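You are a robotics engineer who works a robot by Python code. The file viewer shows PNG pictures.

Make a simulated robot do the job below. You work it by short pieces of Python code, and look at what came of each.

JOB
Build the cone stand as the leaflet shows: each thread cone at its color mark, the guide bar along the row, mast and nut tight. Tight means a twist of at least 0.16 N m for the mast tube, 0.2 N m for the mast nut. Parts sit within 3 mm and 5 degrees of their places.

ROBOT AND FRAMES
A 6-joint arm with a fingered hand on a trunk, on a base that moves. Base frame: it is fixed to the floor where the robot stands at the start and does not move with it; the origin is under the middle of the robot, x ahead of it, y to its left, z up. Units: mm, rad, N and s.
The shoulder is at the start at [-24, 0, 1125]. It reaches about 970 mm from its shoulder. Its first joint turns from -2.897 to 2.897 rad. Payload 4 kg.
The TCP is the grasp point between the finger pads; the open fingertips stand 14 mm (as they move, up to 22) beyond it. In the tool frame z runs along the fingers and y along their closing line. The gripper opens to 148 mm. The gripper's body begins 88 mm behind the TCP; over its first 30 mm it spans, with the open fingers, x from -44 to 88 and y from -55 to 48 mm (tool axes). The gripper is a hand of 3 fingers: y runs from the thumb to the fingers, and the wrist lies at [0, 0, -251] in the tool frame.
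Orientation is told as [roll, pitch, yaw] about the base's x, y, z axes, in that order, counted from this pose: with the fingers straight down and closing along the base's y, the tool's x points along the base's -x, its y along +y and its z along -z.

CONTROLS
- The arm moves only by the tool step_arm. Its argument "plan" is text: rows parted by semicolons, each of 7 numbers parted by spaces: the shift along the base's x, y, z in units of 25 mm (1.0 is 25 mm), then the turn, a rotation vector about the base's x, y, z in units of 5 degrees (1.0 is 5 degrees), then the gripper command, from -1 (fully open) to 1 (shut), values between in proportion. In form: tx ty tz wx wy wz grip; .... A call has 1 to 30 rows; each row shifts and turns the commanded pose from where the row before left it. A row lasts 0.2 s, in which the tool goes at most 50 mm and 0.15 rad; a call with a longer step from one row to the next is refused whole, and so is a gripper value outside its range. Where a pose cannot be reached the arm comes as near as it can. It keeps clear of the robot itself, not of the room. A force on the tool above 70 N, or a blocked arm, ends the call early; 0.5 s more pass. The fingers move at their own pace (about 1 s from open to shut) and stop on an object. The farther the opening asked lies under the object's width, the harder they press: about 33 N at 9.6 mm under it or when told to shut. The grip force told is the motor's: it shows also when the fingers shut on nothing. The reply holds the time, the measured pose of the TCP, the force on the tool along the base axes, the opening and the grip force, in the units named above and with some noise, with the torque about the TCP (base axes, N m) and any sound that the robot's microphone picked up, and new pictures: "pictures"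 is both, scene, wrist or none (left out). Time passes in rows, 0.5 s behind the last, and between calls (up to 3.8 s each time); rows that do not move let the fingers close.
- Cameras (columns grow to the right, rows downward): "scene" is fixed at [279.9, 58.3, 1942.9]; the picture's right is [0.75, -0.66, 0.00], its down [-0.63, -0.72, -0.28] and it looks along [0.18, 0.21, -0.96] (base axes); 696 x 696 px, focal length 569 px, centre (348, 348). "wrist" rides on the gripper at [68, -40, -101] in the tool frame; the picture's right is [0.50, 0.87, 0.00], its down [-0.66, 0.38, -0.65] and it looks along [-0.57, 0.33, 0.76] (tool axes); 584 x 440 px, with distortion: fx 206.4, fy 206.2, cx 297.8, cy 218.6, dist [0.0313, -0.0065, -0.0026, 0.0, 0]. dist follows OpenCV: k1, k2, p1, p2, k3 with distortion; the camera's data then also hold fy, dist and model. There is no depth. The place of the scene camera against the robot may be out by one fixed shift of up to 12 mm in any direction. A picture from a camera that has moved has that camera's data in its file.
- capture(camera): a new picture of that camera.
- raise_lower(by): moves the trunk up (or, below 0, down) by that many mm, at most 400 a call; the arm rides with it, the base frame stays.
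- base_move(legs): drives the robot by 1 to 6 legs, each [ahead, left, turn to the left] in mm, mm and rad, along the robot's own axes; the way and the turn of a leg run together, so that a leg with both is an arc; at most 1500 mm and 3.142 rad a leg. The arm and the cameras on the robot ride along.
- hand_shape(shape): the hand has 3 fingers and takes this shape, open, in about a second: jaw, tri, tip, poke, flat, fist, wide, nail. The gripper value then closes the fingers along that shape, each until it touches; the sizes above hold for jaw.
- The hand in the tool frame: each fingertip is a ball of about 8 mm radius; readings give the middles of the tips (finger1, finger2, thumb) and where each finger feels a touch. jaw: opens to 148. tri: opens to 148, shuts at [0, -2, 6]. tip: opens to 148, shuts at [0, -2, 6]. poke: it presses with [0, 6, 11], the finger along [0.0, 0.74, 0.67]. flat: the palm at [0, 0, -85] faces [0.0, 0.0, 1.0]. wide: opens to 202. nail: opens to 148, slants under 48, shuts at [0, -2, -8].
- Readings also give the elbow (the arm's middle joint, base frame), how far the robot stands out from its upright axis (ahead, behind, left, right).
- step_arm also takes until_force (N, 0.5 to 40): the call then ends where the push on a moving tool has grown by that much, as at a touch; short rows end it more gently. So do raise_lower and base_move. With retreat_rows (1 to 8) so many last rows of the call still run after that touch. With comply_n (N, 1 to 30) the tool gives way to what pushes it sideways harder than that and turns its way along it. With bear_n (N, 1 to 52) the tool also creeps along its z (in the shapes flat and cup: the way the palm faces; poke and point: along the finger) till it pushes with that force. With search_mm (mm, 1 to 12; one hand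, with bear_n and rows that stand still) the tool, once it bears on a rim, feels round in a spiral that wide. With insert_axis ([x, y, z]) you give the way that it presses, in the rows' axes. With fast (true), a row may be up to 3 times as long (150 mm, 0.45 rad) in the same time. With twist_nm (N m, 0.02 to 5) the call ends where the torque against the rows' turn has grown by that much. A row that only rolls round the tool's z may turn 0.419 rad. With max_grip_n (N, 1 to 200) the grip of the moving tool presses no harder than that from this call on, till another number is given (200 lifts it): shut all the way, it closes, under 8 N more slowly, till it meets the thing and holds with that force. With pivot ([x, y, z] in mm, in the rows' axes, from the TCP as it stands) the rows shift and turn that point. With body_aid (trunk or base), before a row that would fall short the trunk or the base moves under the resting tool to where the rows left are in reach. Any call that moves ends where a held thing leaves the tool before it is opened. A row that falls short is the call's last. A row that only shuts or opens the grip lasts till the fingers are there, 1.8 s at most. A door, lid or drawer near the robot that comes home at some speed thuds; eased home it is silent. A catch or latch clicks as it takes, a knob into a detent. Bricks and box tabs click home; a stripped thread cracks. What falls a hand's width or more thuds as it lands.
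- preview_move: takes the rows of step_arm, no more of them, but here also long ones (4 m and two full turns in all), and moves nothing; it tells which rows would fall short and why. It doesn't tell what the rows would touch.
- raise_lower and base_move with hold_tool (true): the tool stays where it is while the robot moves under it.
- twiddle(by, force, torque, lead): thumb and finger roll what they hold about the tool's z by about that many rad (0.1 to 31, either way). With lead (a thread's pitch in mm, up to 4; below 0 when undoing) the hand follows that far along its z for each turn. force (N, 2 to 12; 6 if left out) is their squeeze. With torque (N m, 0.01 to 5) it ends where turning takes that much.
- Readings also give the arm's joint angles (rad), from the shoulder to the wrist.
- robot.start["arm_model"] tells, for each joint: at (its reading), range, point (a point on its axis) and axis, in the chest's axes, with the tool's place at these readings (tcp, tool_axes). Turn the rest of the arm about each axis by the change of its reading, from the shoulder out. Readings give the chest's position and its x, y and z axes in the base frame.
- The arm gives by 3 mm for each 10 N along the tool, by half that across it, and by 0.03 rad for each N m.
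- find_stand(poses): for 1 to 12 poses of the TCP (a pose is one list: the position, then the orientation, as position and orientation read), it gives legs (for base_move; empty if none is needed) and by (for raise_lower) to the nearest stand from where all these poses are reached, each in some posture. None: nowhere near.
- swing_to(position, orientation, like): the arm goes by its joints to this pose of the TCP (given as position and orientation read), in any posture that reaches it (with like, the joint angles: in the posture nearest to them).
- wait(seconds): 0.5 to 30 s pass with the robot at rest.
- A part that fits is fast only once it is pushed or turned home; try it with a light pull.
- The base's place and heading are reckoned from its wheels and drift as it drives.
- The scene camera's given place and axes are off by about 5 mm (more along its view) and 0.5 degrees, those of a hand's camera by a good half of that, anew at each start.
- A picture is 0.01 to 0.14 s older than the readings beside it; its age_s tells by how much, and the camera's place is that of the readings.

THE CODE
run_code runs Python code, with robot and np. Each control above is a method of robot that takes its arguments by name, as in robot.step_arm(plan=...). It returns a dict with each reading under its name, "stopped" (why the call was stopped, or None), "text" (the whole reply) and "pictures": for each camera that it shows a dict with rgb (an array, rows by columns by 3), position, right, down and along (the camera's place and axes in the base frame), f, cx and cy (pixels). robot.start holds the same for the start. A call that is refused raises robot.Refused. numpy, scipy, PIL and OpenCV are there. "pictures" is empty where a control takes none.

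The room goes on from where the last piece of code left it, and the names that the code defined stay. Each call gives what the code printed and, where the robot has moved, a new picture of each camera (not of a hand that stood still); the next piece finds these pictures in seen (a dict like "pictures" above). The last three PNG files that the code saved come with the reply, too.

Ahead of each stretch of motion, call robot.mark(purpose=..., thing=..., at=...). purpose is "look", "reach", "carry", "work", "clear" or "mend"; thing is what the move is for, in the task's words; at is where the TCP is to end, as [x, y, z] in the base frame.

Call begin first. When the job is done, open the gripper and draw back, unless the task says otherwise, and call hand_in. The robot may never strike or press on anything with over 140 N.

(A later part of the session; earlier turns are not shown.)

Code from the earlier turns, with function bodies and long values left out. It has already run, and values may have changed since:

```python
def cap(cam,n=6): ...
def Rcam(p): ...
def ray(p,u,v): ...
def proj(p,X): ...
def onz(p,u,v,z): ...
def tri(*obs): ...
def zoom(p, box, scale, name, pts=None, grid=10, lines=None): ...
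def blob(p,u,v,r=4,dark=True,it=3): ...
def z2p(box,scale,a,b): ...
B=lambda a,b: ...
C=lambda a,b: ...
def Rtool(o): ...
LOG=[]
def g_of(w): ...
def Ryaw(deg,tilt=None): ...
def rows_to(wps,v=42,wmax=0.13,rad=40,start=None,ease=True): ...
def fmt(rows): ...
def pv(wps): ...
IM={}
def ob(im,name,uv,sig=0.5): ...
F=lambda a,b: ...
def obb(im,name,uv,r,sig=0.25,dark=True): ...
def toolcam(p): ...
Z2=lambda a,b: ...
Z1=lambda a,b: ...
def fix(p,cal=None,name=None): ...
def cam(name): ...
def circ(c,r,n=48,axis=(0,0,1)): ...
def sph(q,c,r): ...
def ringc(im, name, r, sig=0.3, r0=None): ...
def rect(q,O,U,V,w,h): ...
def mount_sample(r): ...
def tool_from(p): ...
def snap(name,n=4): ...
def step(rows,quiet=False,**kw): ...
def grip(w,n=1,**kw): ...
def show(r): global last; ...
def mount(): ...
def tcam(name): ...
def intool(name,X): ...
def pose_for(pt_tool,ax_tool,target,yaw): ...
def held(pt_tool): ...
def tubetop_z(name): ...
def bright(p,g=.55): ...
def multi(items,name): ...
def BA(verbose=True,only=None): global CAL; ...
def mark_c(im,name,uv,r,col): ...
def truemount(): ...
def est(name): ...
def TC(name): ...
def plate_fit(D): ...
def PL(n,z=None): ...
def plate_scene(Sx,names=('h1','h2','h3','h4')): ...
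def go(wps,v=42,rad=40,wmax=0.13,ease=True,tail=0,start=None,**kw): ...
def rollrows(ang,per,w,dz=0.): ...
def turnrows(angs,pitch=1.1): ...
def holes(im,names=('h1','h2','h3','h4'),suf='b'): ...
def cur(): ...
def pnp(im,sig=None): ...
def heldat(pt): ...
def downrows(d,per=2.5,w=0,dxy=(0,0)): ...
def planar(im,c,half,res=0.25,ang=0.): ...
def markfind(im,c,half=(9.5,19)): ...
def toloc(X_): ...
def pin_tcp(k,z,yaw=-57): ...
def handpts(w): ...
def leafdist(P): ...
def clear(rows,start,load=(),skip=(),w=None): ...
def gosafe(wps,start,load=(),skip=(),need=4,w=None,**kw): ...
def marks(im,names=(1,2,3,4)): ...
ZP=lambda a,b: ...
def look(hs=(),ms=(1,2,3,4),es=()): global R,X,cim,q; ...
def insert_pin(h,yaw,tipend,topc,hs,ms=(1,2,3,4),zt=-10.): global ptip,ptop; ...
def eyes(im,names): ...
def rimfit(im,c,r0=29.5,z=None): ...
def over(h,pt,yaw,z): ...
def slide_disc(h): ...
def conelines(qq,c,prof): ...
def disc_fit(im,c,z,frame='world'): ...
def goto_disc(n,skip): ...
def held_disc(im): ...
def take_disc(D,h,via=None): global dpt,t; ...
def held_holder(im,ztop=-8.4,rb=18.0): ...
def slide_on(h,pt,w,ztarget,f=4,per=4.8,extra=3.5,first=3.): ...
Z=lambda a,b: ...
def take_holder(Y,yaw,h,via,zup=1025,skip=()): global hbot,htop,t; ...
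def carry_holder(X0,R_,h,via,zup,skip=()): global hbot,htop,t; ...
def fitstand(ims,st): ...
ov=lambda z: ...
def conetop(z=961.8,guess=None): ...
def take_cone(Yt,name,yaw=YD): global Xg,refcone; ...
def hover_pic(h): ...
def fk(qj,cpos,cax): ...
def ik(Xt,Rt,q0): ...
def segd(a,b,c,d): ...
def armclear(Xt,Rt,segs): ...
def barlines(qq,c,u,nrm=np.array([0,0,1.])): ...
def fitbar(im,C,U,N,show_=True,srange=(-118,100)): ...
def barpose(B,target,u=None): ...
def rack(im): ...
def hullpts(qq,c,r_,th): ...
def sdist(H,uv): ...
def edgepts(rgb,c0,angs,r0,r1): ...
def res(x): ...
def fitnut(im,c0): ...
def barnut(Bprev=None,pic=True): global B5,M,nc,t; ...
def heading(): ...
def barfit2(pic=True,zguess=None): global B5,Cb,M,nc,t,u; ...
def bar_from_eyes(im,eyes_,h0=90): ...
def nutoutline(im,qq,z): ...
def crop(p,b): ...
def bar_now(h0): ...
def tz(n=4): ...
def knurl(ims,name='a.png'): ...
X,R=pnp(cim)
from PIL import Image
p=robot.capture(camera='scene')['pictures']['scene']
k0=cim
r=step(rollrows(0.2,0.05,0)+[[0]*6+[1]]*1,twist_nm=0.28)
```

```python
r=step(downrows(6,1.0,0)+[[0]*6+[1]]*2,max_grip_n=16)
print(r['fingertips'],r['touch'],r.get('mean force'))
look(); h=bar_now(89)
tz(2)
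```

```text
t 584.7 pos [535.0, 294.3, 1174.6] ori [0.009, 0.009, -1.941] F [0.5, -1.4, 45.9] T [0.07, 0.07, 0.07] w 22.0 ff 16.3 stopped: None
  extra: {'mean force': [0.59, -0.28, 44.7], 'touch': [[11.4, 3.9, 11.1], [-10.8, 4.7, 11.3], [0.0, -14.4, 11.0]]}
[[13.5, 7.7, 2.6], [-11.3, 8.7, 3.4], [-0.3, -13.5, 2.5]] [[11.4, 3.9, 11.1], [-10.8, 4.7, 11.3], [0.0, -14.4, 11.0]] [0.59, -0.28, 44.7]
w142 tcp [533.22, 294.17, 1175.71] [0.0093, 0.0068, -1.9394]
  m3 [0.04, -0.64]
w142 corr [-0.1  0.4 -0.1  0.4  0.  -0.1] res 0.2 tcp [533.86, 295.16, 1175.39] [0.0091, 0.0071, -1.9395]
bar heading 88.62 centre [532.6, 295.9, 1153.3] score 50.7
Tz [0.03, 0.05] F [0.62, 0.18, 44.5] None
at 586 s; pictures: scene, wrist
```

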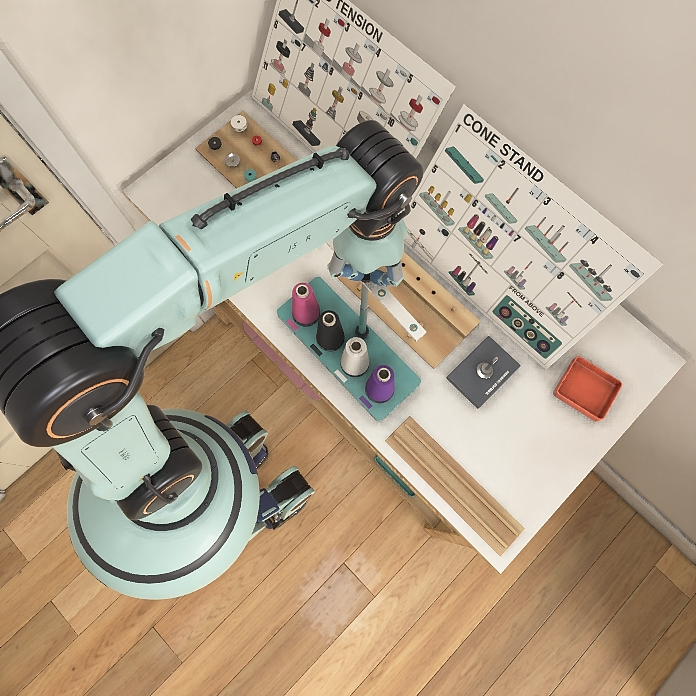

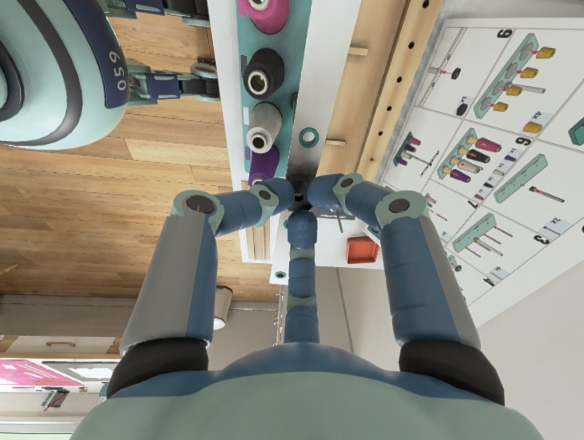

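```python
k0=cim
r=step(rollrows(0.30,0.06,0),twist_nm=0.22)
print(r['fingertips'],r['touch'],r.get('heard'))
look(); h=bar_now(80); knurl([k0,cim])
tz(2)
```

```text
t 588.0 pos [532.6, 293.8, 1172.7] ori [0.008, 0.012, -2.236] F [0.0, -0.2, 44.4] T [0.12, -0.04, 0.19] w 22.3 ff 16.4 stopped: None
  extra: {'touch': [[11.2, 6.5, 11.2], [-10.5, 5.0, 11.4], [1.9, -13.6, 11.3]]}
[[13.6, 5.9, 3.3], [-11.3, 8.7, 3.4], [-0.3, -13.5, 2.5]] [[11.2, 6.5, 11.2], [-10.5, 5.0, 11.4], [1.9, -13.6, 11.3]] None
w143 tcp [532.42, 295.18, 1175.58] [0.008, 0.0123, -2.2353]
  m3 [-0.69, 1.28]
w143 corr [ 0.4 -0.8  0.1 -0.7 -0.4  0.3] res 0.3 tcp [533.6, 294.96, 1175.53] [0.0087, 0.012, -2.235]
bar heading 86.46 centre [535.2, 295.5, 1152.0] score 29.2
Tz [0.17, 0.15] F [0.31, -0.78, 43.85] None
at 589 s; pictures: scene, wrist, a.png
```

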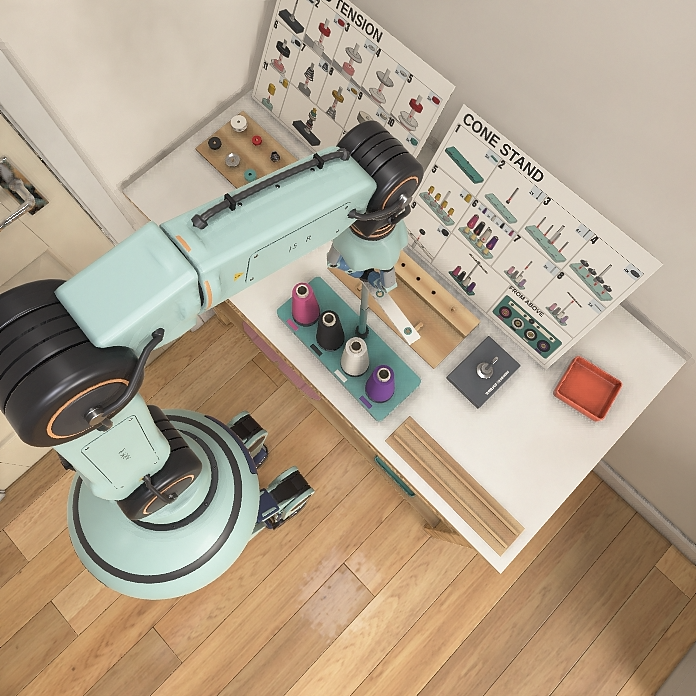

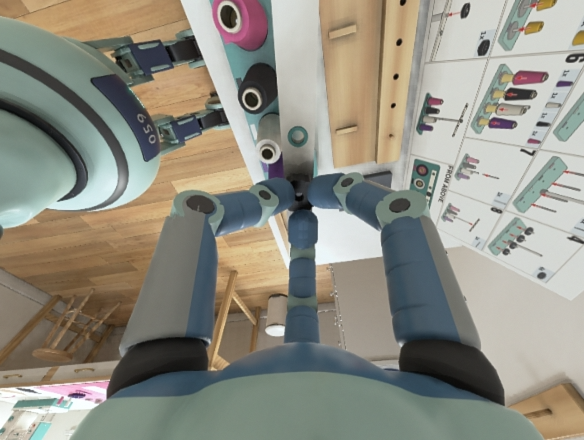

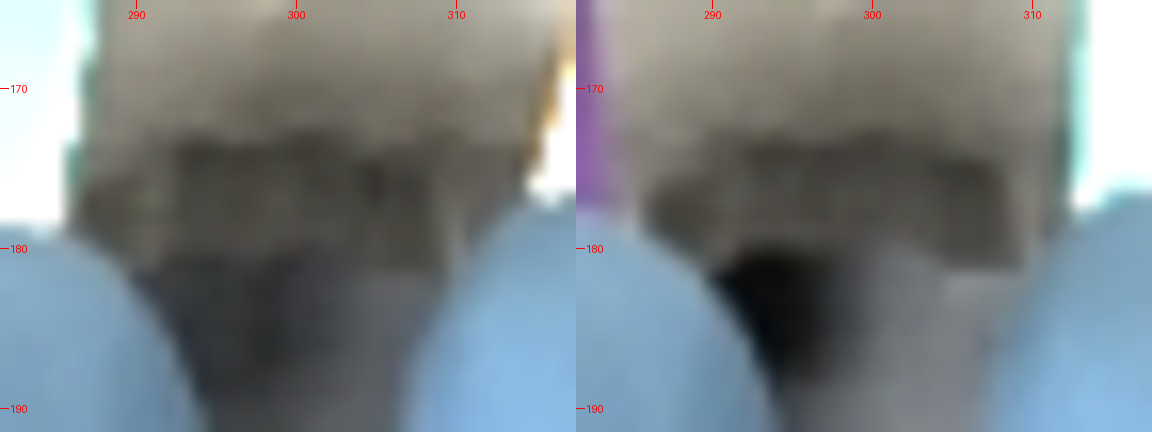

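```python
k0=cim
r=step(downrows(3,1.5,0)+rollrows(0.30,0.06,0),twist_nm=0.18)
print(r['fingertips'],r['touch'],r.get('heard'))
look(); h=bar_now(80); knurl([k0,cim])
tz(2)
```

```text
t 591.1 pos [534.9, 294.9, 1173.6] ori [0.009, 0.016, -2.534] F [0.7, -0.7, 51.0] T [0.15, -0.03, 0.19] w 23.0 ff 16.3 stopped: None
  extra: {'touch': [[10.5, 6.7, 11.3], [-9.9, 4.9, 10.4], [2.5, -14.8, 11.3]]}
[[13.3, 6.8, 3.4], [-10.8, 8.8, 3.2], [-0.3, -13.5, 2.5]] [[10.5, 6.7, 11.3], [-9.9, 4.9, 10.4], [2.5, -14.8, 11.3]] None
w144 tcp [533.32, 294.97, 1173.91] [0.0087, 0.0138, -2.5329]

bar heading 74.77 centre [535.0, 297.1, 1153.4] score 37.5
Tz [0.18, 0.17] F [0.09, -0.4, 51.82] None
at 592 s; pictures: scene, wrist, a.png
```

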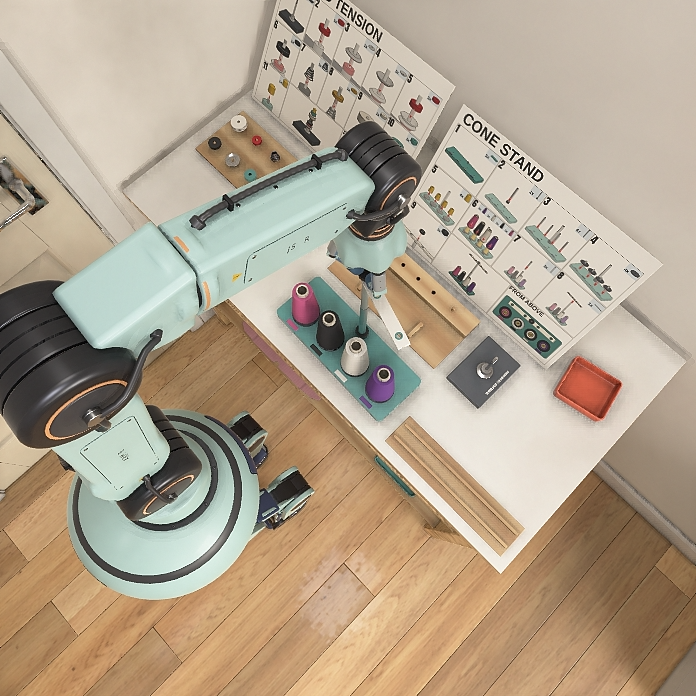

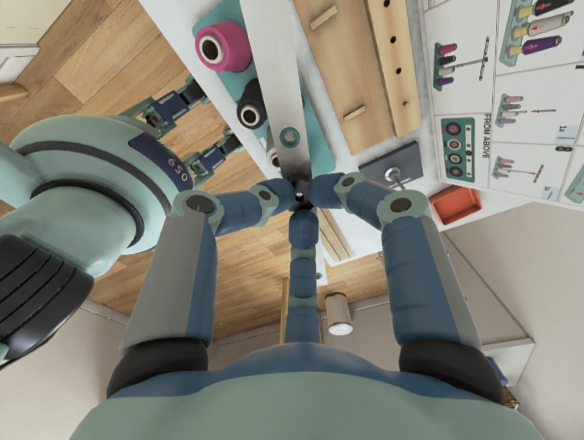

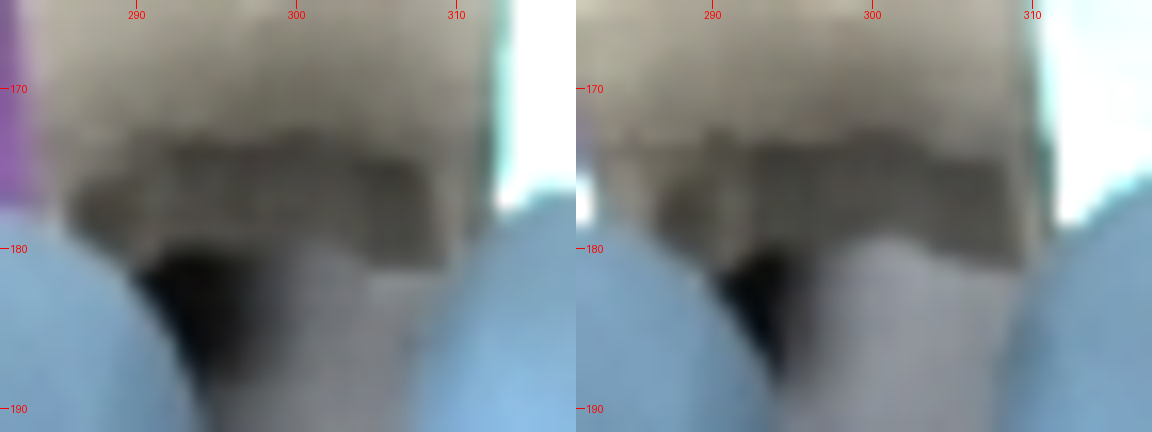

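```python
import re,ast
rec=[]
for t in LOG:
    if not t: continue
    d={}
    for l in t.split('\n'):
        if ':' in l:
            k,v=l.split(':',1)
            try: d[k]=ast.literal_eval(v.strip())
            except: d[k]=v.strip()
    if 'wrist_torque' in d: rec.append(d)
free=[d for d in rec if np.linalg.norm(d['force'])<2.5 and abs(d['orientation'][0])<.05 and abs(d['orientation'][1])<.05 and d['finger_force']<1.5]
T=np.array([[d['clock']]+d['wrist_torque'] for d in free]); print(len(T))
for a in range(0,600,100):
    m=(T[:,0]>=a)&(T[:,0]<a+100)
    if m.any(): print(a,m.sum(),T[m,1:].mean(0).round(3),T[m,1:].std(0).round(3))
print([(d['clock'],d['wrist_torque'][2],d['force'][2]) for d in rec[-40:]])
print([ (d['clock'],d['orientation'][2],d['wrist_torque'][2],d.get('stopped')) for d in rec if d['clock']<200 and abs(d['wrist_torque'][2])>0.09])
r=robot.capture(camera='scene'); print(r['text'])
```

```text
73
0 6 [-0. -0. -0.] [0. 0. 0.]
100 14 [-0.  0.  0.] [0. 0. 0.]
200 21 [ 0.  0. -0.] [0. 0. 0.]
300 17 [-0. -0.  0.] [0. 0. 0.]
400 8 [-0. -0. -0.] [0. 0. 0.]
500 7 [ 0. -0.  0.] [0. 0. 0.]
[(469.4, 0.02, -0.4), (473.7, -0.02, -0.2), (475.1, -0.04, -0.1), (481.5, 0.04, 0.6), (485.8, 0.01, -0.1), (490.7, -0.03, -0.9), (492.2, -0.02, 0.2), (499.3, 0.04, -0.1), (503.0, 0.02, 0.0), (508.1, 0.0, -0.4), (509.5, 0.04, 0.2), (516.0, 0.04, 0.4), (520.8, 0.01, -0.7), (525.5, 0.0, 0.6), (526.8, -0.03, -1.0), (530.3, 0.06, 0.2), (534.0, -0.02, -2.8), (534.5, -0.02, -3.5), (540.9, 0.05, -0.2), (544.3, 0.0, -0.4), (546.1, 0.01, 0.6), (549.6, -0.01, 2.3), (551.5, 0.03, 0.1), (553.0, 0.04, 0.0), (556.3, 0.03, 2.5), (558.0, -0.02, 2.2), (560.9, -0.04, 24.7), (562.4, 0.05, 24.5), (566.1, 0.04, 25.5), (570.5, 0.0, -0.3), (572.4, 0.01, 1.2), (573.7, -0.03, 0.5), (575.0, -0.04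, 3.5), (577.2, 0.0, 2.9), (578.6, -0.03, 19.5), (580.6, 0.0, 30.2), (582.0, 0.14, 29.4), (584.7, 0.07, 45.9), (588.0, 0.19, 44.4), (591.1, 0.19, 51.0)]
[(152.2, 0.342, 0.12, None), (154.0, 0.22, 0.23, None)]
taken
at 592 s; pictures: none, as the robot has not moved
```

```python
robot.mark(purpose='work',thing='mast nut',at=[525,295,1174])
rows=[[-1/25,0,0.6/25,0,0,0,1] for _ in range(9)]+[[0]*6+[1]]*2
r=step(rows)
print(r['fingertips'],r['touch'],r.get('mean force'),r.get('heard'))
look(); h=bar_now(75)
```

```text
t 594.3 pos [526.1, 294.9, 1174.5] ori [0.001, 0.018, -2.544] F [1.4, -0.7, 35.3] T [0.07, -0.14, 0.07] w 22.6 ff 15.9 stopped: None
  extra: {'mean force': [1.47, -0.18, 36.2], 'touch': [[9.8, 6.3, 9.8], [-9.0, 5.6, 10.5], [1.1, -14.2, 10.5]]}
[[12.7, 6.1, 2.9], [-11.3, 7.9, 3.1], [0.4, -14.2, 4.4]] [[9.8, 6.3, 9.8], [-9.0, 5.6, 10.5], [1.1, -14.2, 10.5]] [1.47, -0.18, 36.2] None
w145 tcp [524.95, 295.38, 1173.87] [0.0013, 0.0189, -2.5425]

bar heading 74.83 centre [527.7, 297.0, 1152.2] score 36.0
at 594 s; pictures: scene, wrist
```

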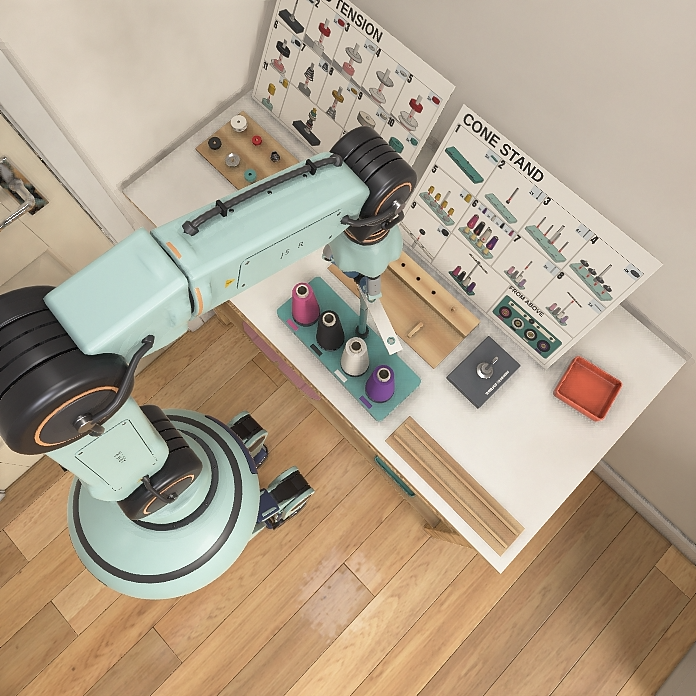

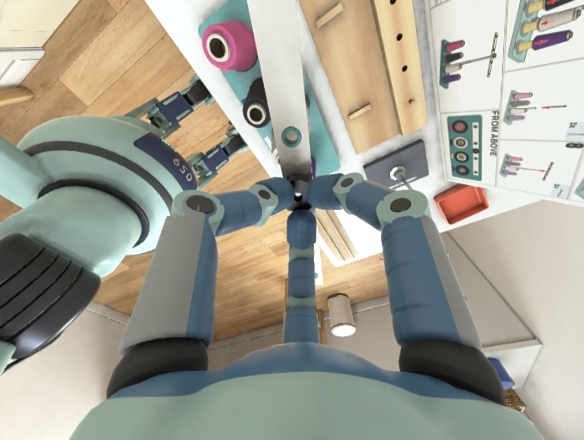

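```python
k0=cim
r=step([[-1/25,0,0,0,0,0,1] for _ in range(2)]+rollrows(0.44,0.04,0),twist_nm=0.2)
print(r['fingertips'],r['touch'],r.get('heard'))
look(); h=bar_now(70); knurl([k0,cim])
tz(2)
```

```text
t 598.5 pos [522.3, 294.1, 1172.8] ori [-0.005, 0.022, -2.974] F [1.3, -0.3, 36.9] T [0.08, -0.2, 0.21] w 22.0 ff 16.0 stopped: None
  extra: {'touch': [[11.2, 5.8, 9.7], [-10.5, 4.4, 11.2], [1.8, -14.0, 12.4]]}
[[12.7, 6.1, 2.9], [-10.1, 7.9, 2.5], [0.4, -14.2, 4.4]] [[11.2, 5.8, 9.7], [-10.5, 4.4, 11.2], [1.8, -14.0, 12.4]] None
w146 tcp [521.76, 295.23, 1174.87] [-0.0048, 0.0214, -2.9731]

bar heading 56.91 centre [522.9, 296.5, 1148.9] score 50.6
Tz [0.2, 0.16] F [0.79, -0.49, 37.06] None
at 599 s; pictures: scene, wrist, a.png
```

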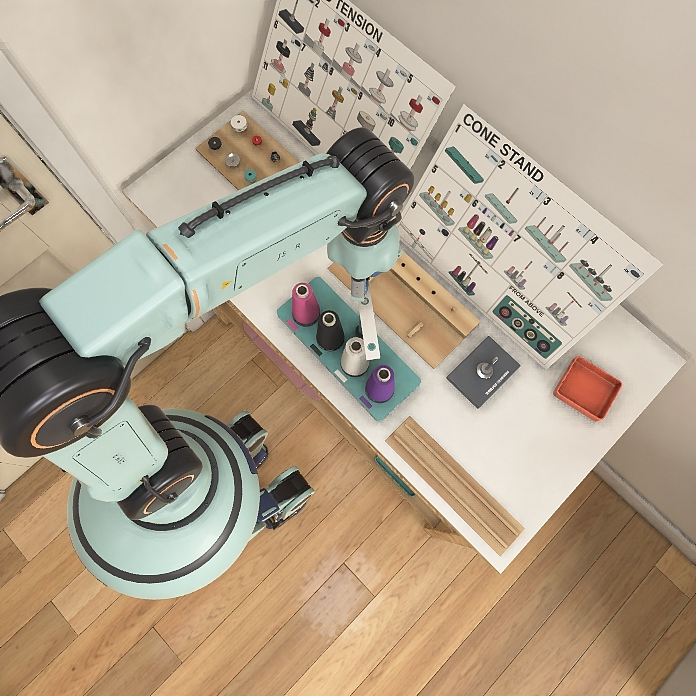

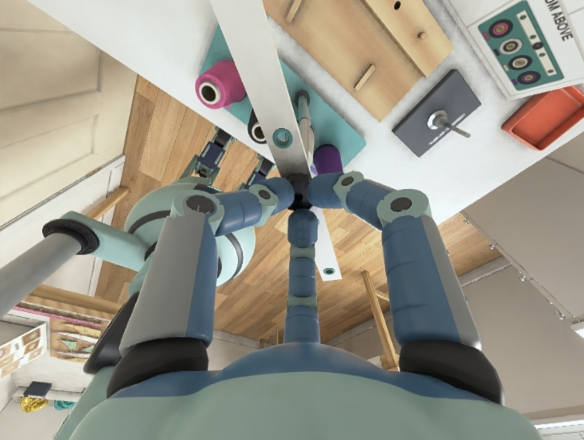

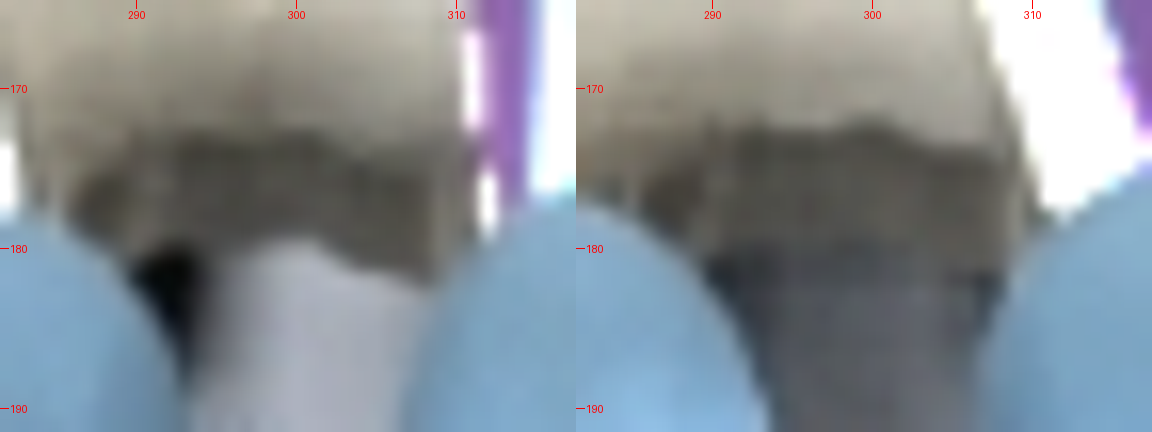

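```python
p=IM[cim]['rgb']
a=Image.fromarray(p[70:190,260:350]).resize((900,1200),Image.BICUBIC); a.save('a.png')
ps=[robot.capture(camera='scene')['pictures']['scene']['rgb'].astype(float) for _ in range(4)]
s=np.mean(ps,0).astype(np.uint8)
Image.fromarray(s[260:370,320:410]).resize((900,1100),Image.BICUBIC).save('b.png')
print(PL('stud'))
```

```text
[534.4 294.4 870.3]
at 599 s; pictures: a.png, b.png
```

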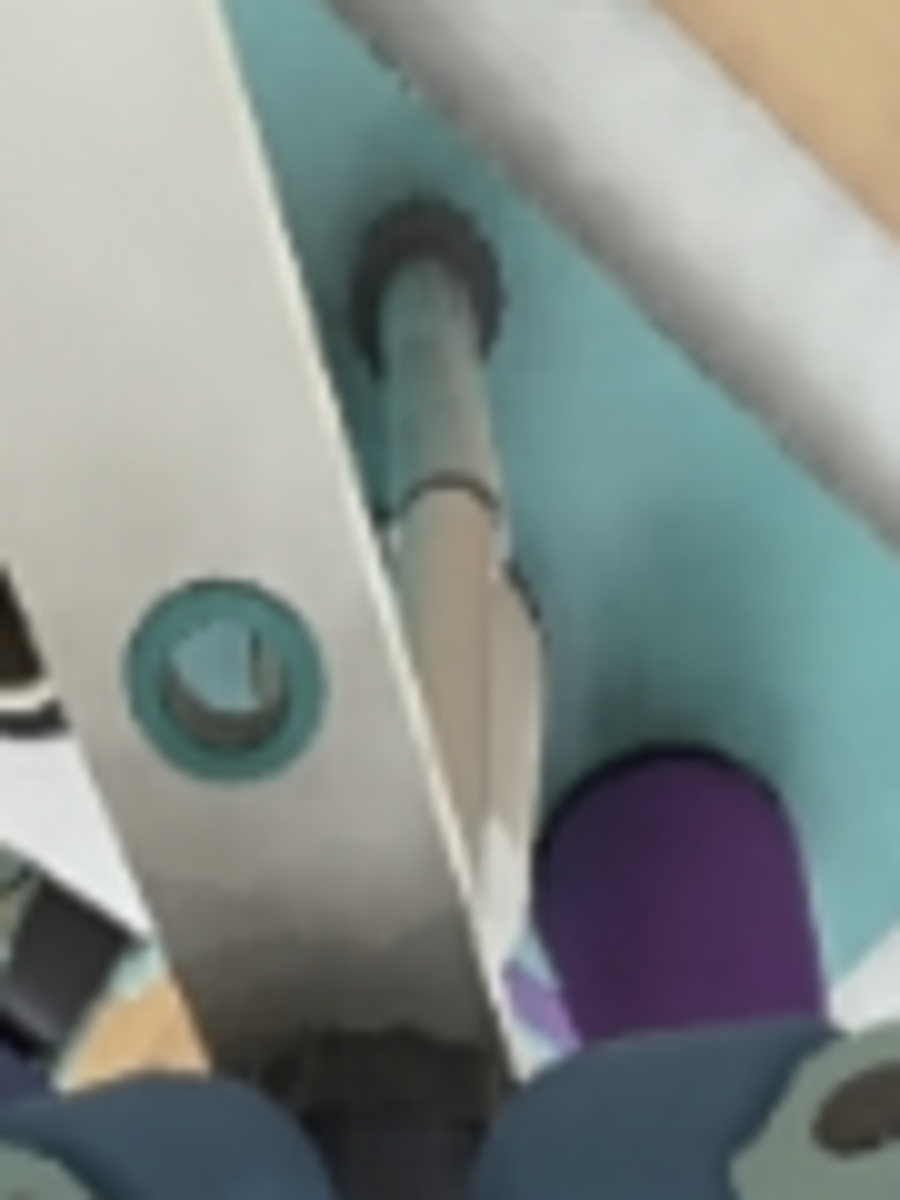

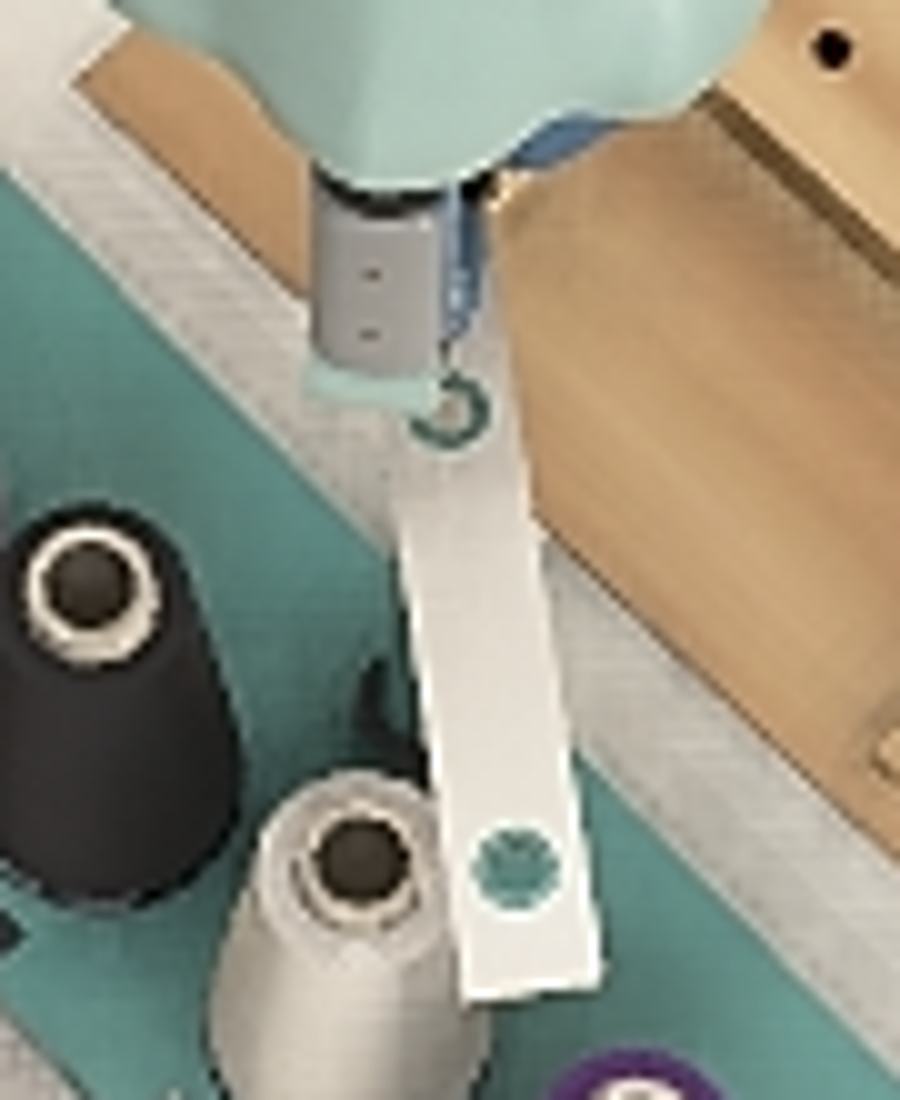

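```python
k0=cim
r=step(downrows(7.5,1.5,0,dxy=(-1,0))+rollrows(0.36,0.045,0),twist_nm=0.15)
print(r['fingertips'],r['touch'],r.get('heard'))
look(ms=()); h=bar_now(48); knurl([k0,cim])
tz(2)
```

```text
t 603.7 pos [521.9, 294.5, 1172.3] ori [-0.012, 0.027, 2.947] F [1.5, 0.8, 54.1] T [0.12, -0.32, 0.29] w 24.0 ff 16.2 stopped: None
  extra: {'touch': [[12.5, 4.7, 9.8], [-8.7, 4.5, 11.0], [2.2, -14.3, 11.2]]}
[[14.3, 7.0, 3.0], [-8.2, 10.1, 2.8], [-0.2, -13.1, 2.6]] [[12.5, 4.7, 9.8], [-8.7, 4.5, 11.0], [2.2, -14.3, 11.2]] None
w147 tcp [522.19, 294.09, 1174.11] [-0.0107, 0.0264, 2.9459]
bar heading 45.4 centre [524.5, 294.6, 1148.4] score 59.9
Tz [0.26, 0.28] F [1.03, 0.71, 53.7] None
at 605 s; pictures: scene, wrist, a.png
```

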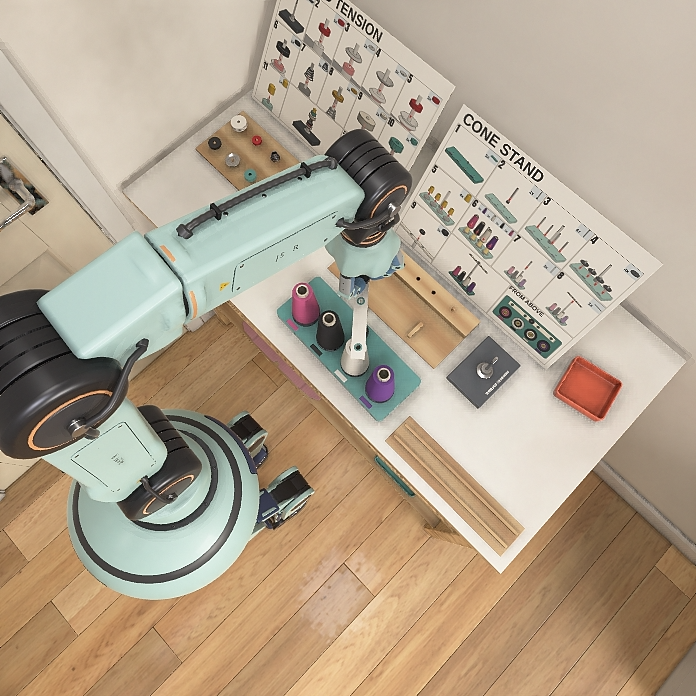

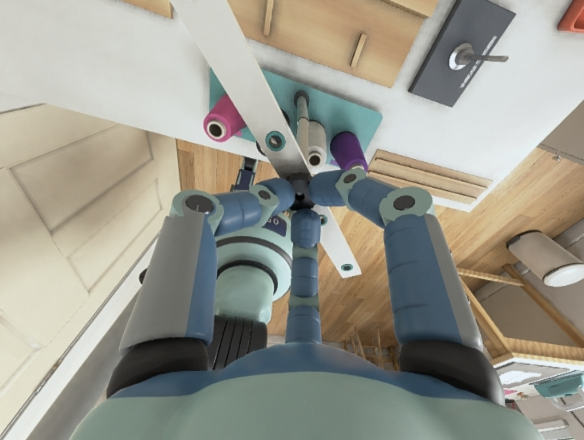

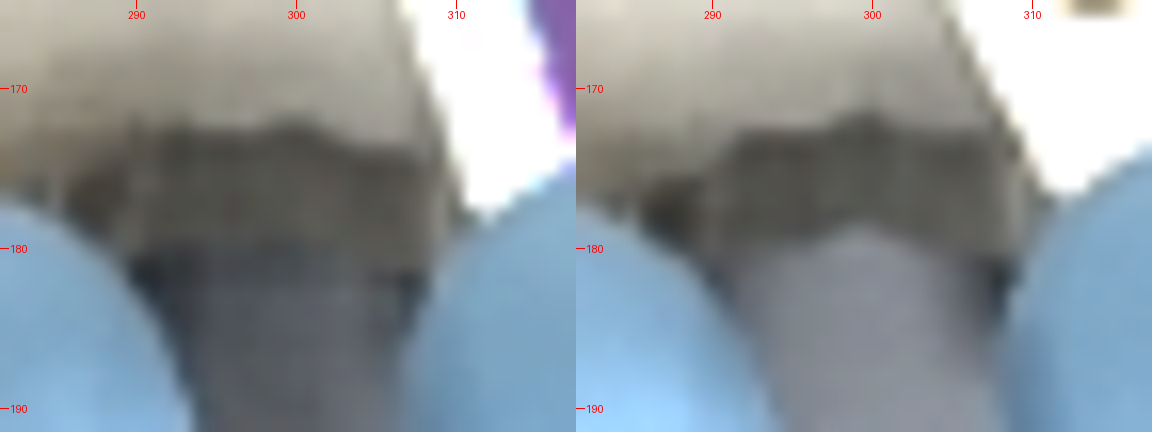

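```python
rec=[]
for t in LOG:
    if not t: continue
    d={}
    for l in t.split('\n'):
        if ':' in l:
            k,v=l.split(':',1)
            try: d[k]=ast.literal_eval(v.strip())
            except: d[k]=v.strip()
    if 'wrist_torque' in d: rec.append(d)
base={'clock','position','orientation','force','wrist_torque','grip_width','finger_force','shape','fingertips','joint angles','elbow','trunk travel left (down, up)','robot x, y, heading','stands out','chest position','chest axes','touch'}
for d in rec:
    if 60<d['clock']<160 or d['clock']>395:
        print(d['clock'],d['position'],d['orientation'][2],'j7',d['joint angles'][-1],'F',d['force'],'T',d['wrist_torque'][2],'w',d['grip_width'],d['finger_force'],{k:v for k,v in d.items() if k not in base})
```

```text
40.3 0.0 {"joints allow a turn about the tool's z of": [5.934, 0.0]}
446.5 [534.4, 294.4, 1169.4] 1.322 j7 -2.908 F [-0.3, 0.1, -0.3] T 0.0 w 24.3 12.3 {"joints allow a turn about the tool's z of": [5.934, 0.0]}
453.0 [535.8, 293.6, 1169.2] -2.802 j7 1.225 F [0.2, 0.1, 0.0] T 0.05 w 23.8 12.0 {"joints allow a turn about the tool's z of": [1.745, -4.189]}
454.5 [535.1, 294.2, 1170.3] -2.798 j7 1.223 F [-0.4, -0.2, -3.5] T 0.02 w 23.5 12.0 {'mean force': [-0.16, 0.04, -0.32], "joints allow a turn about the tool's z of": [1.745, -4.189]}
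458.1 [534.6, 293.3, 1173.0] 1.319 j7 -2.901 F [0.4, -0.1, 0.6] T -0.03 w 41.3 0.1 {"joints allow a turn about the tool's z of": [5.76, 0.0]}
460.4 [536.7, 294.6, 1170.9] 1.321 j7 -2.899 F [0.9, 1.6, 2.0] T -0.02 w 22.2 11.5 {"joints allow a turn about the tool's z of": [5.76, 0.0]}
466.7 [536.8, 294.3, 1170.5] -2.813 j7 1.236 F [-0.2, 0.8, -0.5] T -0.01 w 21.8 12.2 {"joints allow a turn about the tool's z of": [1.745, -4.189]}
469.4 [535.7, 293.9, 1170.0] 1.829 j7 2.875 F [-0.5, -0.2, -0.4] T 0.02 w 21.8 12.1 {"joints allow a turn about the tool's z of": [0.0, -5.76]}
473.7 [537.1, 294.1, 1170.4] 1.33 j7 -2.911 F [0.4, -0.3, -0.2] T -0.02 w 40.6 0.1 {"joints allow a turn about the tool's z of": [5.934, 0.0]}
475.1 [537.9, 294.1, 1169.4] 1.325 j7 -2.904 F [0.5, -0.9, -0.1] T -0.04 w 22.6 8.7 {"joints allow a turn about the tool's z of": [5.76, 0.0]}
481.5 [537.9, 293.9, 1169.0] -2.517 j7 0.937 F [-0.1, -0.2, 0.6] T 0.04 w 23.0 8.6 {"joints allow a turn about the tool's z of": [1.92, -3.84]}
485.8 [537.4, 294.2, 1169.0] 1.789 j7 2.915 F [-0.9, 0.8, -0.1] T 0.01 w 23.1 8.6 {"joints allow a turn about the tool's z of": [0.0, -5.934]}
490.7 [537.0, 295.5, 1169.4] 1.317 j7 -2.899 F [0.2, -0.2, -0.9] T -0.03 w 41.3 0.1 {"joints allow a turn about the tool's z of": [5.76, 0.0]}
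492.2 [535.8, 293.8, 1168.1] 1.317 j7 -2.899 F [0.3, -1.1, 0.2] T -0.02 w 21.1 11.7 {"joints allow a turn about the tool's z of": [5.76, 0.0]}
499.3 [536.3, 294.2, 1168.1] -2.522 j7 0.946 F [0.3, -0.2, -0.1] T 0.04 w 21.0 11.6 {"joints allow a turn about the tool's z of": [1.92, -3.84]}
503.0 [537.1, 295.3, 1168.2] 1.775 j7 2.929 F [0.9, 0.2, 0.0] T 0.02 w 20.9 12.2 {"joints allow a turn about the tool's z of": [0.0, -5.934]}
508.1 [536.9, 293.5, 1170.4] 1.326 j7 -2.915 F [0.9, -1.0, -0.4] T 0.0 w 38.5 0.0 {"joints allow a turn about the tool's z of": [5.934, 0.0]}
509.5 [538.2, 294.4, 1168.5] 1.326 j7 -2.911 F [0.5, -0.8, 0.2] T 0.04 w 21.9 12.4 {"joints allow a turn about the tool's z of": [5.76, 0.0]}
516.0 [537.9, 294.6, 1168.5] -2.22 j7 0.642 F [-0.2, -0.1, 0.4] T 0.04 w 21.8 11.8 {"joints allow a turn about the tool's z of": [2.269, -3.491]}
520.8 [537.4, 294.9, 1168.9] 1.845 j7 2.861 F [0.5, 0.0, -0.7] T 0.01 w 22.6 11.8 {"joints allow a turn about the tool's z of": [0.0, -5.76]}
525.5 [535.6, 293.8, 1172.2] 1.326 j7 -2.902 F [0.4, -0.1, 0.6] T 0.0 w 39.2 0.1 {"joints allow a turn about the tool's z of": [5.76, 0.0]}
526.8 [536.1, 295.0, 1171.3] 1.323 j7 -2.904 F [-1.2, 0.3, -1.0] T -0.03 w 21.4 12.0 {"joints allow a turn about the tool's z of": [5.934, 0.0]}
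530.3 [536.5, 293.6, 1171.2] -0.417 j7 -1.173 F [0.5, -0.1, 0.2] T 0.06 w 22.1 8.3 {'mean force': [0.06, -0.06, -0.39], "joints allow a turn about the tool's z of": [4.189, -1.745]}
534.0 [537.2, 293.3, 1172.0] -0.415 j7 -1.175 F [-0.5, -0.5, -2.8] T -0.02 w 21.5 12.2 {'mean force': [0.04, -0.09, -3.15], "joints allow a turn about the tool's z of": [4.189, -1.745]}
534.5 [537.2, 293.4, 1172.0] -0.417 j7 -1.175 F [0.0, -0.3, -3.5] T -0.02 w 21.8 11.7 {'mean force': [0.09, 0.01, -3.26]}
540.9 [536.3, 293.2, 1172.4] 1.872 j7 2.827 F [-0.1, -1.1, -0.2] T 0.05 w 22.6 8.2 {"joints allow a turn about the tool's z of": [0.175, -5.76]}
544.3 [536.2, 292.6, 1172.1] -0.067 j7 -1.527 F [0.6, 0.4, -0.4] T 0.0 w 38.2 0.0 {"joints allow a turn about the tool's z of": [4.538, -1.396]}
546.1 [536.9, 290.6, 1168.8] -0.072 j7 -1.525 F [-0.1, -0.9, 0.6] T 0.01 w 13.3 27.3 {"joints allow a turn about the tool's z of": [4.538, -1.396]}
549.6 [534.5, 289.8, 1166.9] -0.069 j7 -1.522 F [-0.5, -7.2, 2.3] T -0.01 w 1.3 31.7 {"joints allow a turn about the tool's z of": [4.538, -1.396], 'stopped in row 12': "the force on the tool changed by as much as was asked; the commanded pose now lies on the row's line, as far along as the tool got"}
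551.5 [533.7, 274.5, 1169.7] -0.071 j7 -1.576 F [1.4, 1.0, 0.1] T 0.03 w 0.0 10.8 {"joints allow a turn about the tool's z of": [4.538, -1.396]}
553.0 [539.7, 298.7, 1188.6] -0.071 j7 -1.503 F [0.6, 0.5, 0.0] T 0.04 w 43.9 0.1 {"joints allow a turn about the tool's z of": [4.363, -1.396]}
556.3 [534.2, 300.3, 1182.4] -0.071 j7 -1.501 F [0.0, -0.4, 2.5] T 0.03 w 4.8 0.1 {"joints allow a turn about the tool's z of": [4.363, -1.396], 'stopped in row 9': "the force on the tool changed by as much as was asked; the commanded pose now lies on the row's line, as far along as the tool got"}
558.0 [534.5, 294.4, 1181.2] -0.071 j7 -1.517 F [-1.2, 0.6, 2.2] T -0.02 w 5.7 0.0 {'mean force': [-0.38, -0.16, 2.88], "joints allow a turn about the tool's z of": [4.538, -1.396]}
560.9 [534.5, 294.6, 1178.0] -0.071 j7 -1.515 F [-0.1, -0.3, 24.7] T -0.04 w 6.2 0.2 {"joints allow a turn about the tool's z of": [4.538, -1.396]}
562.4 [535.0, 294.8, 1177.9] -0.318 j7 -1.265 F [-0.4, -0.9, 24.5] T 0.05 w 5.4 0.1 {"joints allow a turn about the tool's z of": [4.189, -1.745]}
566.1 [534.8, 295.2, 1178.4] -1.116 j7 -0.466 F [0.1, -0.2, 25.5] T 0.04 w 4.8 0.0 {"joints allow a turn about the tool's z of": [3.491, -2.443]}
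570.5 [536.8, 294.5, 1179.1] -2.344 j7 0.77 F [0.2, -0.3, -0.3] T 0.0 w 3.9 0.1 {"joints allow a turn about the tool's z of": [2.094, -3.665], 'stopped in row 14': 'the torque grew by the amount asked; the commanded pose is now the measured one'}
572.4 [532.2, 295.3, 1191.0] -1.743 j7 0.162 F [0.8, -0.4, 1.2] T 0.01 w 35.7 0.2 {"joints allow a turn about the tool's z of": [2.793, -3.142]}
573.7 [534.4, 296.3, 1170.6] -1.745 j7 0.169 F [-0.4, -1.0, 0.5] T -0.03 w 35.7 0.1 {"joints allow a turn about the tool's z of": [2.793, -3.142]}
575.0 [533.7, 297.9, 1172.8] -1.745 j7 0.169 F [0.0, 0.4, 3.5] T -0.04 w 21.7 7.7 {"joints allow a turn about the tool's z of": [2.793, -3.142]}
577.2 [534.2, 295.1, 1174.3] -1.747 j7 0.166 F [0.7, 0.5, 2.9] T 0.0 w 19.7 13.6 {"joints allow a turn about the tool's z of": [2.793, -3.142], 'stopped in row 9': "the force on the tool changed by as much as was asked; the commanded pose now lies on the row's line, as far along as the tool got"}
578.6 [533.8, 294.8, 1174.0] -1.748 j7 0.164 F [0.0, 0.9, 19.5] T -0.03 w 19.8 13.9 {'mean force': [0.6, 0.03, 20.38], "joints allow a turn about the tool's z of": [2.793, -3.142]}
580.6 [535.4, 294.8, 1175.0] -1.748 j7 0.162 F [-0.3, -0.1, 30.2] T 0.0 w 20.8 13.3 {'mean force': [0.39, 0.27, 29.47], "joints allow a turn about the tool's z of": [2.793, -3.142]}
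582.0 [535.4, 295.3, 1174.9] -1.939 j7 0.358 F [1.1, 0.1, 29.4] T 0.14 w 21.3 14.4 {"joints allow a turn about the tool's z of": [2.618, -3.316]}
584.7 [535.0, 294.3, 1174.6] -1.941 j7 0.356 F [0.5, -1.4, 45.9] T 0.07 w 22.0 16.3 {'mean force': [0.59, -0.28, 44.7], "joints allow a turn about the tool's z of": [2.618, -3.316]}
588.0 [532.6, 293.8, 1172.7] -2.236 j7 0.649 F [0.0, -0.2, 44.4] T 0.19 w 22.3 16.4 {"joints allow a turn about the tool's z of": [2.269, -3.665]}
591.1 [534.9, 294.9, 1173.6] -2.534 j7 0.951 F [0.7, -0.7, 51.0] T 0.19 w 23.0 16.3 {"joints allow a turn about the tool's z of": [1.92, -3.84]}
594.3 [526.1, 294.9, 1174.5] -2.544 j7 0.953 F [1.4, -0.7, 35.3] T 0.07 w 22.6 15.9 {'mean force': [1.47, -0.18, 36.2], "joints allow a turn about the tool's z of": [1.92, -3.84]}
598.5 [522.3, 294.1, 1172.8] -2.974 j7 1.384 F [1.3, -0.3, 36.9] T 0.21 w 22.0 16.0 {"joints allow a turn about the tool's z of": [1.571, -4.363]}
603.7 [521.9, 294.5, 1172.3] 2.947 j7 1.751 F [1.5, 0.8, 54.1] T 0.29 w 24.0 16.2 {"joints allow a turn about the tool's z of": [1.222, -4.712]}
at 605 s; pictures: none, as the robot has not moved
```

```python
for d in rec:
    if 120<d['clock']<160:
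        print(d['clock'],d['position'][2],d['orientation'][2],'Fz',d['force'][2],'T',d['wrist_torque'][2],'w',d['grip_width'],d['finger_force'],{k:str(v)[:40] for k,v in d.items() if k not in base and 'allow' not in k})
free=[d for d in rec if np.linalg.norm(d['force'])<2.5 and abs(d['orientation'][0])<.05 and abs(d['orientation'][1])<.05 and d['finger_force']<1.5]
T=np.array([[d['clock']]+d['wrist_torque'] for d in free]); print(len(T))
for a in range(0,600,100):
    m=(T[:,0]>=a)&(T[:,0]<a+100)
    if m.any(): print(a,m.sum(),T[m,1:].mean(0).round(3).tolist(),T[m,1:].std(0).round(3).tolist())
```

```text
144.3 991.8 2.191 Fz -0.3 T 0.02 w 16.9 0.0 {'mean force': '[-1.23, 2.62, -0.03]', 'fingers rolled': '11.973', 'strokes': '8'}
148.2 992.7 1.215 Fz 0.0 T -0.04 w 23.5 0.1 {}
149.3 992.4 1.211 Fz 0.1 T -0.01 w 8.8 8.9 {'mean force': '[0.26, 0.24, 0.6]'}
152.2 992.1 0.342 Fz -0.3 T 0.12 w 8.1 14.1 {'stopped in row 10': 'the torque grew by the amount asked; the'}
154.0 990.7 0.22 Fz 0.7 T 0.23 w 8.4 30.1 {'stopped in row 6': 'the torque grew by the amount asked; the'}
155.2 990.7 0.212 Fz 0.7 T -0.01 w 31.1 0.2 {'mean force': '[-0.33, -0.04, 0.13]'}
158.4 964.3 -1.004 Fz -0.7 T 0.01 w 26.9 0.0 {}
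159.5 933.9 -0.993 Fz 0.2 T 0.02 w 20.9 0.1 {}
73
0 6 [-0.002, -0.002, -0.003] [0.018, 0.011, 0.02]
100 14 [-0.006, 0.004, 0.005] [0.025, 0.015, 0.018]
200 21 [0.008, 0.001, -0.0] [0.016, 0.021, 0.02]
300 17 [-0.007, -0.007, 0.001] [0.014, 0.019, 0.02]
400 8 [-0.005, -0.001, -0.002] [0.022, 0.015, 0.028]
500 7 [0.001, -0.007, 0.003] [0.01, 0.014, 0.019]
at 605 s; pictures: none, as the robot has not moved
```

```python
robot.mark(purpose='work',thing='mast nut',at=[534,306,1175])
n=12
zs=[2.5]*4+[0.75]*8
rows=[[12/n/25,11.5/n/25,zs[i]/25,-4/n/5,0,0,1] for i in range(n)]+[[0]*6+[1]]*2
r=step(rows)
print(r['fingertips'],r['touch'],r.get('mean force'),r.get('heard'))
look(ms=()); h=bar_now(45)
```

```text
t 607.5 pos [535.4, 304.1, 1174.0] ori [0.067, 0.02, 2.939] F [-1.4, -4.6, 17.3] T [-0.15, 0.03, 0.09] w 20.3 ff 16.3 stopped: None
  extra: {'mean force': [-2.22, -4.98, 17.14], 'touch': [[12.0, 5.6, 10.6], [-9.6, 4.9, 12.1], [2.1, -13.4, 11.6]]}
[[13.7, 6.0, 4.3], [-10.7, 8.8, 4.4], [-0.2, -13.1, 2.6]] [[12.0, 5.6, 10.6], [-9.6, 4.9, 12.1], [2.1, -13.4, 11.6]] [-2.22, -4.98, 17.14] None
w148 tcp [532.68, 303.95, 1175.62] [0.0666, 0.0213, 2.939]
bar heading 41.05 centre [536.7, 303.6, 1157.7] score 51.2
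at 608 s; pictures: scene, wrist
```

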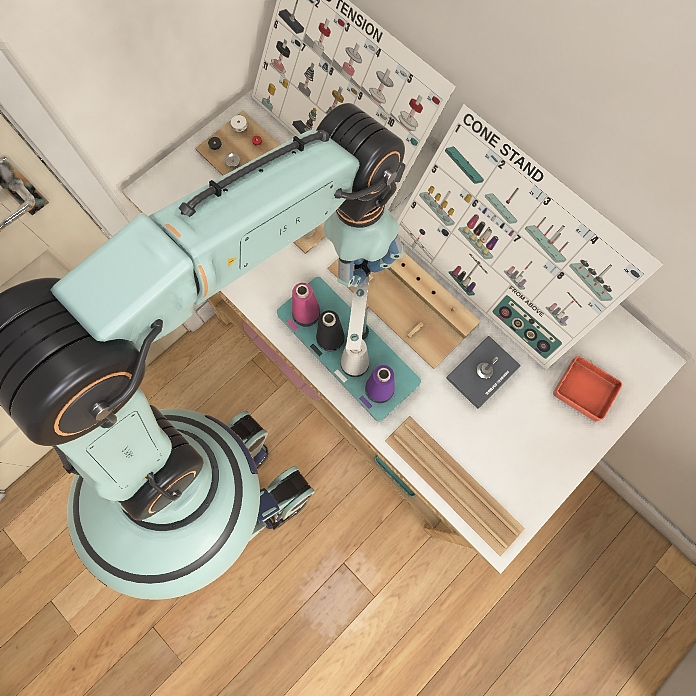

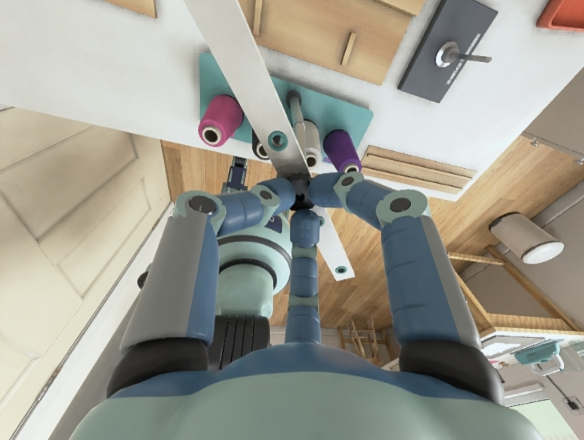

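```python
k0=cim
ax=np.array([0,np.sin(np.radians(3.8)),np.cos(np.radians(3.8))])
rows=[[0,0,0]+list(-np.degrees(0.04)/5*ax)+[1] for _ in range(9)]
r=step(rows,twist_nm=0.2)
print(r['fingertips'],r['touch'],r.get('heard'))
look(ms=()); h=bar_now(30); knurl([k0,cim])
tz(2)
def eye_px(im,g):
    rgb=IM[im]['rgb'].astype(np.float32); teal=np.clip(rgb[...,1]-rgb[...,0],0,60)-np.clip(rgb[...,2]-rgb[...,1],0,60)
    return teal
multi([(IM[k],(250,120,330,200),7,None) for k in ('w147',k0,cim)],'b.png')
```

```text
t 609.7 pos [533.5, 305.1, 1175.6] ori [0.052, 0.047, 2.583] F [-0.9, -3.6, 16.7] T [-0.1, -0.06, 0.12] w 20.0 ff 16.3 stopped: None
  extra: {'touch': [[13.5, 4.6, 12.3], [-7.7, 8.8, 13.1], [-1.0, -13.7, 12.2]]}
[[14.5, 3.9, 4.2], [-7.9, 12.9, 4.2], [0.2, -11.7, 3.5]] [[13.5, 4.6, 12.3], [-7.7, 8.8, 13.1], [-1.0, -13.7, 12.2]] None
w149 tcp [532.82, 305.32, 1174.8] [0.0517, 0.0481, 2.5829]
bar heading 38.32 centre [533.3, 302.1, 1150.3] score 91.8
Tz [0.11, 0.12] F [-0.51, -2.2, 17.6] None
at 611 s; pictures: scene, wrist, a.png, b.png
```

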